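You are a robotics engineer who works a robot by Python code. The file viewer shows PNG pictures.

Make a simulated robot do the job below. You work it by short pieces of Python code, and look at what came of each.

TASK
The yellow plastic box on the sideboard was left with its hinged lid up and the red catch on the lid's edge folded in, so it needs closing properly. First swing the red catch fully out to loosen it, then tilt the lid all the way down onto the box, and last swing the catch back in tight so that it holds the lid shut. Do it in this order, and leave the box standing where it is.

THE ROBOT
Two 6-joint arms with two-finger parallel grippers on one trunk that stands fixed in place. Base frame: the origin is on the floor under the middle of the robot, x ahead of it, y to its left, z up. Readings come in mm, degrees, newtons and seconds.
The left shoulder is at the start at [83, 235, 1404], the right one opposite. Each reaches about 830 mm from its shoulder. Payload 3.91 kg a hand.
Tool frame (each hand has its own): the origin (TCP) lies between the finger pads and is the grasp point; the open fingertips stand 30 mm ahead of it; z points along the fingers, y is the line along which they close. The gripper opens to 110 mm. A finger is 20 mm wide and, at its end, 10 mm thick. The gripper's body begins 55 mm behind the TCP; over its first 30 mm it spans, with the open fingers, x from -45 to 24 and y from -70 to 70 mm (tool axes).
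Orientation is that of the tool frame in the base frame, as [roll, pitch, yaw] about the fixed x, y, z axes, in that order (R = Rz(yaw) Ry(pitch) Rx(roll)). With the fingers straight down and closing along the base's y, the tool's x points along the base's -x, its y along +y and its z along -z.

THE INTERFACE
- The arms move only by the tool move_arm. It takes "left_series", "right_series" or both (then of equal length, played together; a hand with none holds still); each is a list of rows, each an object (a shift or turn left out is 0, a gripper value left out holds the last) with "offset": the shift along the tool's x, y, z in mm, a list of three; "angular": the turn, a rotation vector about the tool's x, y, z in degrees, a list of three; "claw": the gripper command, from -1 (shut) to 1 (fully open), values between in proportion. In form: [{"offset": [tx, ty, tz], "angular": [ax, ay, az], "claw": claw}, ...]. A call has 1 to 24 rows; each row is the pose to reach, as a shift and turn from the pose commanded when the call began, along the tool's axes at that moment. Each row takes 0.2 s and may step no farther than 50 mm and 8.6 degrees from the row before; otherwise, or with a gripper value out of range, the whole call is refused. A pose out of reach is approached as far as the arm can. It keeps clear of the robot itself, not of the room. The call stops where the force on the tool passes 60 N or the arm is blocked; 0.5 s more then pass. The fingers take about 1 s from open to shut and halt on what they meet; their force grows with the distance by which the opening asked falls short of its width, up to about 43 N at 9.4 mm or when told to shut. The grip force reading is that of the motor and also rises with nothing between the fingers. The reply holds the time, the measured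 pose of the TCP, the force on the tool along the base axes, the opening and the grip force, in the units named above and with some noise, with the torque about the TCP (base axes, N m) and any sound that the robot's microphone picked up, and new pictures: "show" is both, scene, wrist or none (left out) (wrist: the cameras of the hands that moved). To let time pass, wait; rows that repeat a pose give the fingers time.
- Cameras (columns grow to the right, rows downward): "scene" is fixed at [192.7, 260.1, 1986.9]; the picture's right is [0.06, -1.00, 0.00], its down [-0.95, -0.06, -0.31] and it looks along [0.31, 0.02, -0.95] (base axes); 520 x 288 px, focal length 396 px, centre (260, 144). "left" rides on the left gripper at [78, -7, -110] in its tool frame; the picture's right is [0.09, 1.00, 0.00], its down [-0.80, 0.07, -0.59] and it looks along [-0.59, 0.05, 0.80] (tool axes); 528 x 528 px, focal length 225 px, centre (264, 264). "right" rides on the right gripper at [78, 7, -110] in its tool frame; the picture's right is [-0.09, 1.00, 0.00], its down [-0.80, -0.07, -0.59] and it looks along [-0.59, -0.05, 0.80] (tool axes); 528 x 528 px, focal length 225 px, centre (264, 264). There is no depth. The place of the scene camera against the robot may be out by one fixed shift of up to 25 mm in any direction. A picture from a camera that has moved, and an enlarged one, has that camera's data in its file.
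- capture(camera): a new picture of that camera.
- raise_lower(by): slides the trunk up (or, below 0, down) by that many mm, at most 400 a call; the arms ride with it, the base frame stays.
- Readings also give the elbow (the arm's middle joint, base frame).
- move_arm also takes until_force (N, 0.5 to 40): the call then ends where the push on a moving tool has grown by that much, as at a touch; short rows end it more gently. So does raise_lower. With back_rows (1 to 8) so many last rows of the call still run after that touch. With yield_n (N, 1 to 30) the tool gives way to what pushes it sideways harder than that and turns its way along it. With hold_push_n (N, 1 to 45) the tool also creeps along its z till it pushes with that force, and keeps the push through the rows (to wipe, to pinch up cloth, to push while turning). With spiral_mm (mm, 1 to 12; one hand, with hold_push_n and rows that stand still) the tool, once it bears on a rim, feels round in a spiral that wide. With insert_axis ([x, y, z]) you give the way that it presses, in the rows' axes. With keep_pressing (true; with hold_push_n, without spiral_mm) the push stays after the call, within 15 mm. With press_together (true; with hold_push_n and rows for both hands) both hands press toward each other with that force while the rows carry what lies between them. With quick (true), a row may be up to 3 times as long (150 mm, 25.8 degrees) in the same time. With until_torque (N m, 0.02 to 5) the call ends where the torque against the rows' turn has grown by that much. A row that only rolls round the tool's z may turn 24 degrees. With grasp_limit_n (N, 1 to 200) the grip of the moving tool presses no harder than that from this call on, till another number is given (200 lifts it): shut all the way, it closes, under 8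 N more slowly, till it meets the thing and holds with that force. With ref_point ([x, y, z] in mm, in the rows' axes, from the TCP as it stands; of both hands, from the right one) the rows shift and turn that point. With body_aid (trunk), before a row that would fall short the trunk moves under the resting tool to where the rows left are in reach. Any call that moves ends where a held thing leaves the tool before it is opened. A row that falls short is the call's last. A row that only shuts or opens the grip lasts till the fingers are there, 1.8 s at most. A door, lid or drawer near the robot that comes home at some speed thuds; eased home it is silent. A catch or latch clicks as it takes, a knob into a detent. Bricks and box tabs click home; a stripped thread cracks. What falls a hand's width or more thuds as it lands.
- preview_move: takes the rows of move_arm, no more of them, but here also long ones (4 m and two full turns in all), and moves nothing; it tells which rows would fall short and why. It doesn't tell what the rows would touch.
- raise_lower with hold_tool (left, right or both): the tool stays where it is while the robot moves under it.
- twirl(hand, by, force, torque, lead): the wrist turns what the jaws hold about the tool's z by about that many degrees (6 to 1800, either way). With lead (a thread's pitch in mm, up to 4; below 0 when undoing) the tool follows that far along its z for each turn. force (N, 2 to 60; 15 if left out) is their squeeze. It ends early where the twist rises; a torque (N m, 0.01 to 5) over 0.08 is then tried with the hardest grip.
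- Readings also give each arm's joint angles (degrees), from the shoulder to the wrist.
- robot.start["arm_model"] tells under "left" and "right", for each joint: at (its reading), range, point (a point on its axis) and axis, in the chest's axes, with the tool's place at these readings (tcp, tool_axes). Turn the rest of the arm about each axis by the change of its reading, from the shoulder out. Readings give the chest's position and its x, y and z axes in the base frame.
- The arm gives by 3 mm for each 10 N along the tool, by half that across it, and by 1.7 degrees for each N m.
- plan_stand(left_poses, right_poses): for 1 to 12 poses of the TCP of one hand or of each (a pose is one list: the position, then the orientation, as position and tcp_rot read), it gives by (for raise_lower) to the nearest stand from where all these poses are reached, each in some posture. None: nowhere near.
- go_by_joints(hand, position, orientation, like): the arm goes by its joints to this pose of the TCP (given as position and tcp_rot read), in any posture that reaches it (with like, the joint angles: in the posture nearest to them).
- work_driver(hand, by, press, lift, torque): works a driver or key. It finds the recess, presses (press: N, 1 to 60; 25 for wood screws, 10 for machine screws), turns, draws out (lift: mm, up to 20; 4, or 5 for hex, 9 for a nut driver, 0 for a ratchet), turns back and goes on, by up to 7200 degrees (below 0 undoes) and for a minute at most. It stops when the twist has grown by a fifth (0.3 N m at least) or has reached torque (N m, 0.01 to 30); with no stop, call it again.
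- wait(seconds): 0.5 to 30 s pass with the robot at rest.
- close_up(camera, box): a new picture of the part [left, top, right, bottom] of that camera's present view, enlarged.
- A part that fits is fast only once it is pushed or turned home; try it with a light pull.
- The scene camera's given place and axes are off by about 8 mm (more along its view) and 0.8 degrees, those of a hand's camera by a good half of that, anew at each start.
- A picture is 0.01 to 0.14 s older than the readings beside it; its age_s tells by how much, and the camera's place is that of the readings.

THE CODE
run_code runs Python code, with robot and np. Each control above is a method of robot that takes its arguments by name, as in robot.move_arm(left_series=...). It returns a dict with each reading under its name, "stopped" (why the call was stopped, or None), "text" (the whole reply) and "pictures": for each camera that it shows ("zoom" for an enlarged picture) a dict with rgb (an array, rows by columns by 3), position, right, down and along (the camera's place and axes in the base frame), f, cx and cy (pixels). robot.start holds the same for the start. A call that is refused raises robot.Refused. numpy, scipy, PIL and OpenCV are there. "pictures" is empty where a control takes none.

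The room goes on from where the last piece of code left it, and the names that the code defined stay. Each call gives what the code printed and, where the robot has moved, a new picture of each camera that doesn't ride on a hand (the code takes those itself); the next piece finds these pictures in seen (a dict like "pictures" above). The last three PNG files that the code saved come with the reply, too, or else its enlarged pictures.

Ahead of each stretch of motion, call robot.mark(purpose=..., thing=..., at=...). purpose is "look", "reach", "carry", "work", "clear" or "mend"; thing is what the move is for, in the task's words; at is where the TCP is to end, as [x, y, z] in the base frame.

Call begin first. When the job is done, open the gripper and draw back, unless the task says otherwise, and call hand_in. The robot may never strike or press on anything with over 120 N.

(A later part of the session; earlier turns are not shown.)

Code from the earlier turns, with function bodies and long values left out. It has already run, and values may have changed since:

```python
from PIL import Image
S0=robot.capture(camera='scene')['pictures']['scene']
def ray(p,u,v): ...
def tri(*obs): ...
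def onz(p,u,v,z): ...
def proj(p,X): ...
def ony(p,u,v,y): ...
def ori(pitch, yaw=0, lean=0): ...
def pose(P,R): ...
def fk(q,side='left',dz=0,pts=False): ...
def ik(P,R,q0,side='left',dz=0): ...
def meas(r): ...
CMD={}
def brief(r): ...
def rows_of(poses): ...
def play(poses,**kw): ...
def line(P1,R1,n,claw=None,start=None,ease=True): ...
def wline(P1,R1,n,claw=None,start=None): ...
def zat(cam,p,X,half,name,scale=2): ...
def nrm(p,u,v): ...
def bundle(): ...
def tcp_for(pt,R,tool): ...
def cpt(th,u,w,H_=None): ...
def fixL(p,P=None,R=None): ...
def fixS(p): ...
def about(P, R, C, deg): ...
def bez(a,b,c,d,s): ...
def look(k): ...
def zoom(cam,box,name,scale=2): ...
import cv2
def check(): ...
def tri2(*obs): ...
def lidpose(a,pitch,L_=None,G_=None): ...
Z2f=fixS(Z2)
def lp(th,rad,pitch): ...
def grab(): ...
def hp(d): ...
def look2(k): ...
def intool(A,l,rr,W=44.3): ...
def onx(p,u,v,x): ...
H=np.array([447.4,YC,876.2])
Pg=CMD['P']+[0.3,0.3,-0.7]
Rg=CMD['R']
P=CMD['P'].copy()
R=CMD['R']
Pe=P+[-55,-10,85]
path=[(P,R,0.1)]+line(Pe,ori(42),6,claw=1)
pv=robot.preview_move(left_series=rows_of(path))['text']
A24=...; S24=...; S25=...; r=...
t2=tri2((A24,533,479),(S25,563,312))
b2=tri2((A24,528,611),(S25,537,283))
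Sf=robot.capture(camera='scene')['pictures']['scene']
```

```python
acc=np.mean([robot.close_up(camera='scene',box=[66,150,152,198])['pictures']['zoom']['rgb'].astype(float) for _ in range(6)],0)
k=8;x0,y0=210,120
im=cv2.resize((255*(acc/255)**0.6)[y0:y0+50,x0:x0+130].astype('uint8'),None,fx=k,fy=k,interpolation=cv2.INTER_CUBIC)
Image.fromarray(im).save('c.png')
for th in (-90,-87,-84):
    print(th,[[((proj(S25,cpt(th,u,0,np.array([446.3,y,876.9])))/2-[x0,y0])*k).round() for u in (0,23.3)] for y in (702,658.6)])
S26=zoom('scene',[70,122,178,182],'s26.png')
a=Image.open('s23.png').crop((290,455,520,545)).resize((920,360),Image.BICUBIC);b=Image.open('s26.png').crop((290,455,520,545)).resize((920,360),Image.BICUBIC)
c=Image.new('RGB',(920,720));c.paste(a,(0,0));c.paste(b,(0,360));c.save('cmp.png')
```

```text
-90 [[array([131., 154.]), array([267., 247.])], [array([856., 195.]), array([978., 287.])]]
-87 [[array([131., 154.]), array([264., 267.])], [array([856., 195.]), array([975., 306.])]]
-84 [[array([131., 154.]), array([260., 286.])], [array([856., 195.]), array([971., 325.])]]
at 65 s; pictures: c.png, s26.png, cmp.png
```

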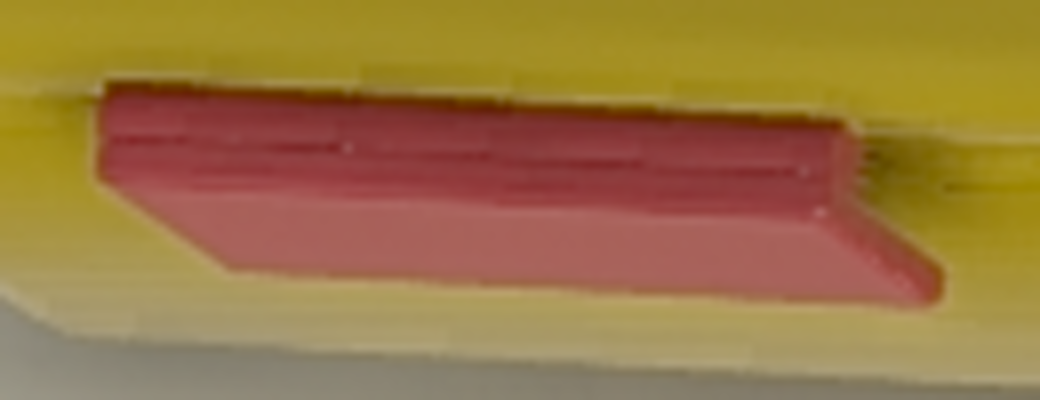

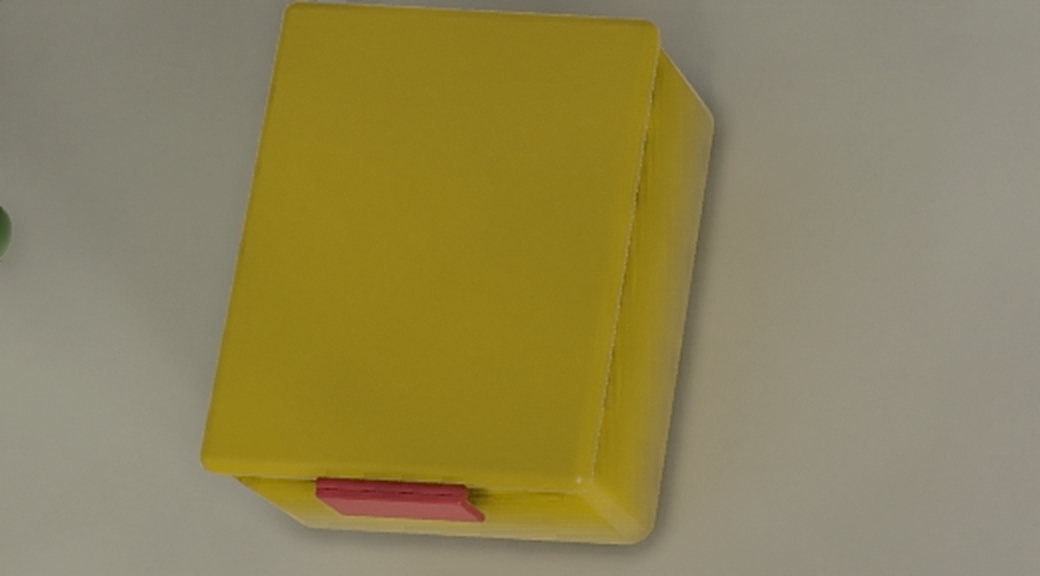

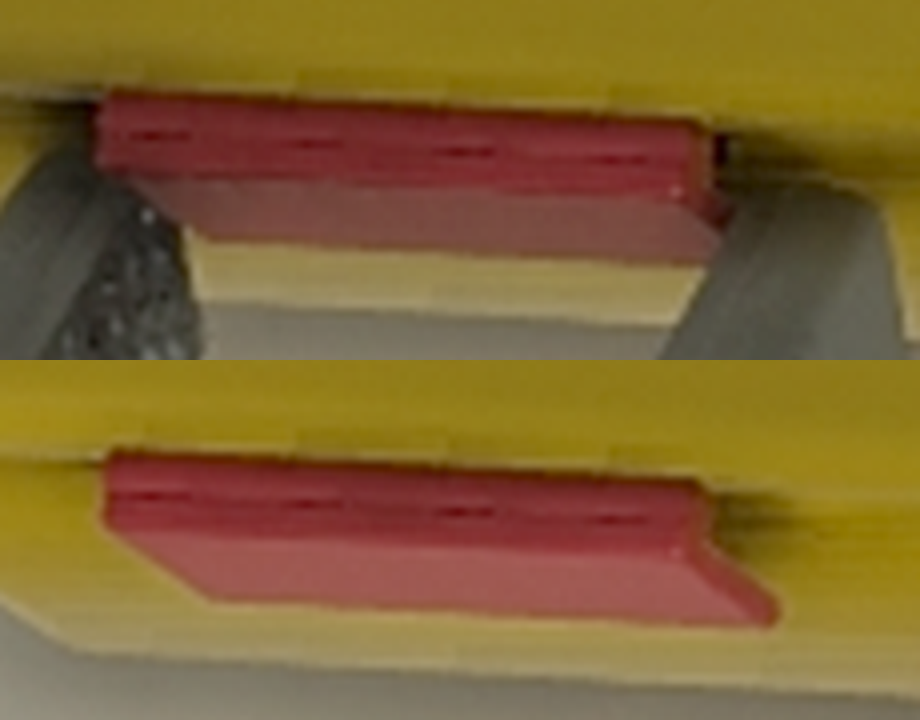

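Request:
hand_in()

```text
Handed in.
```

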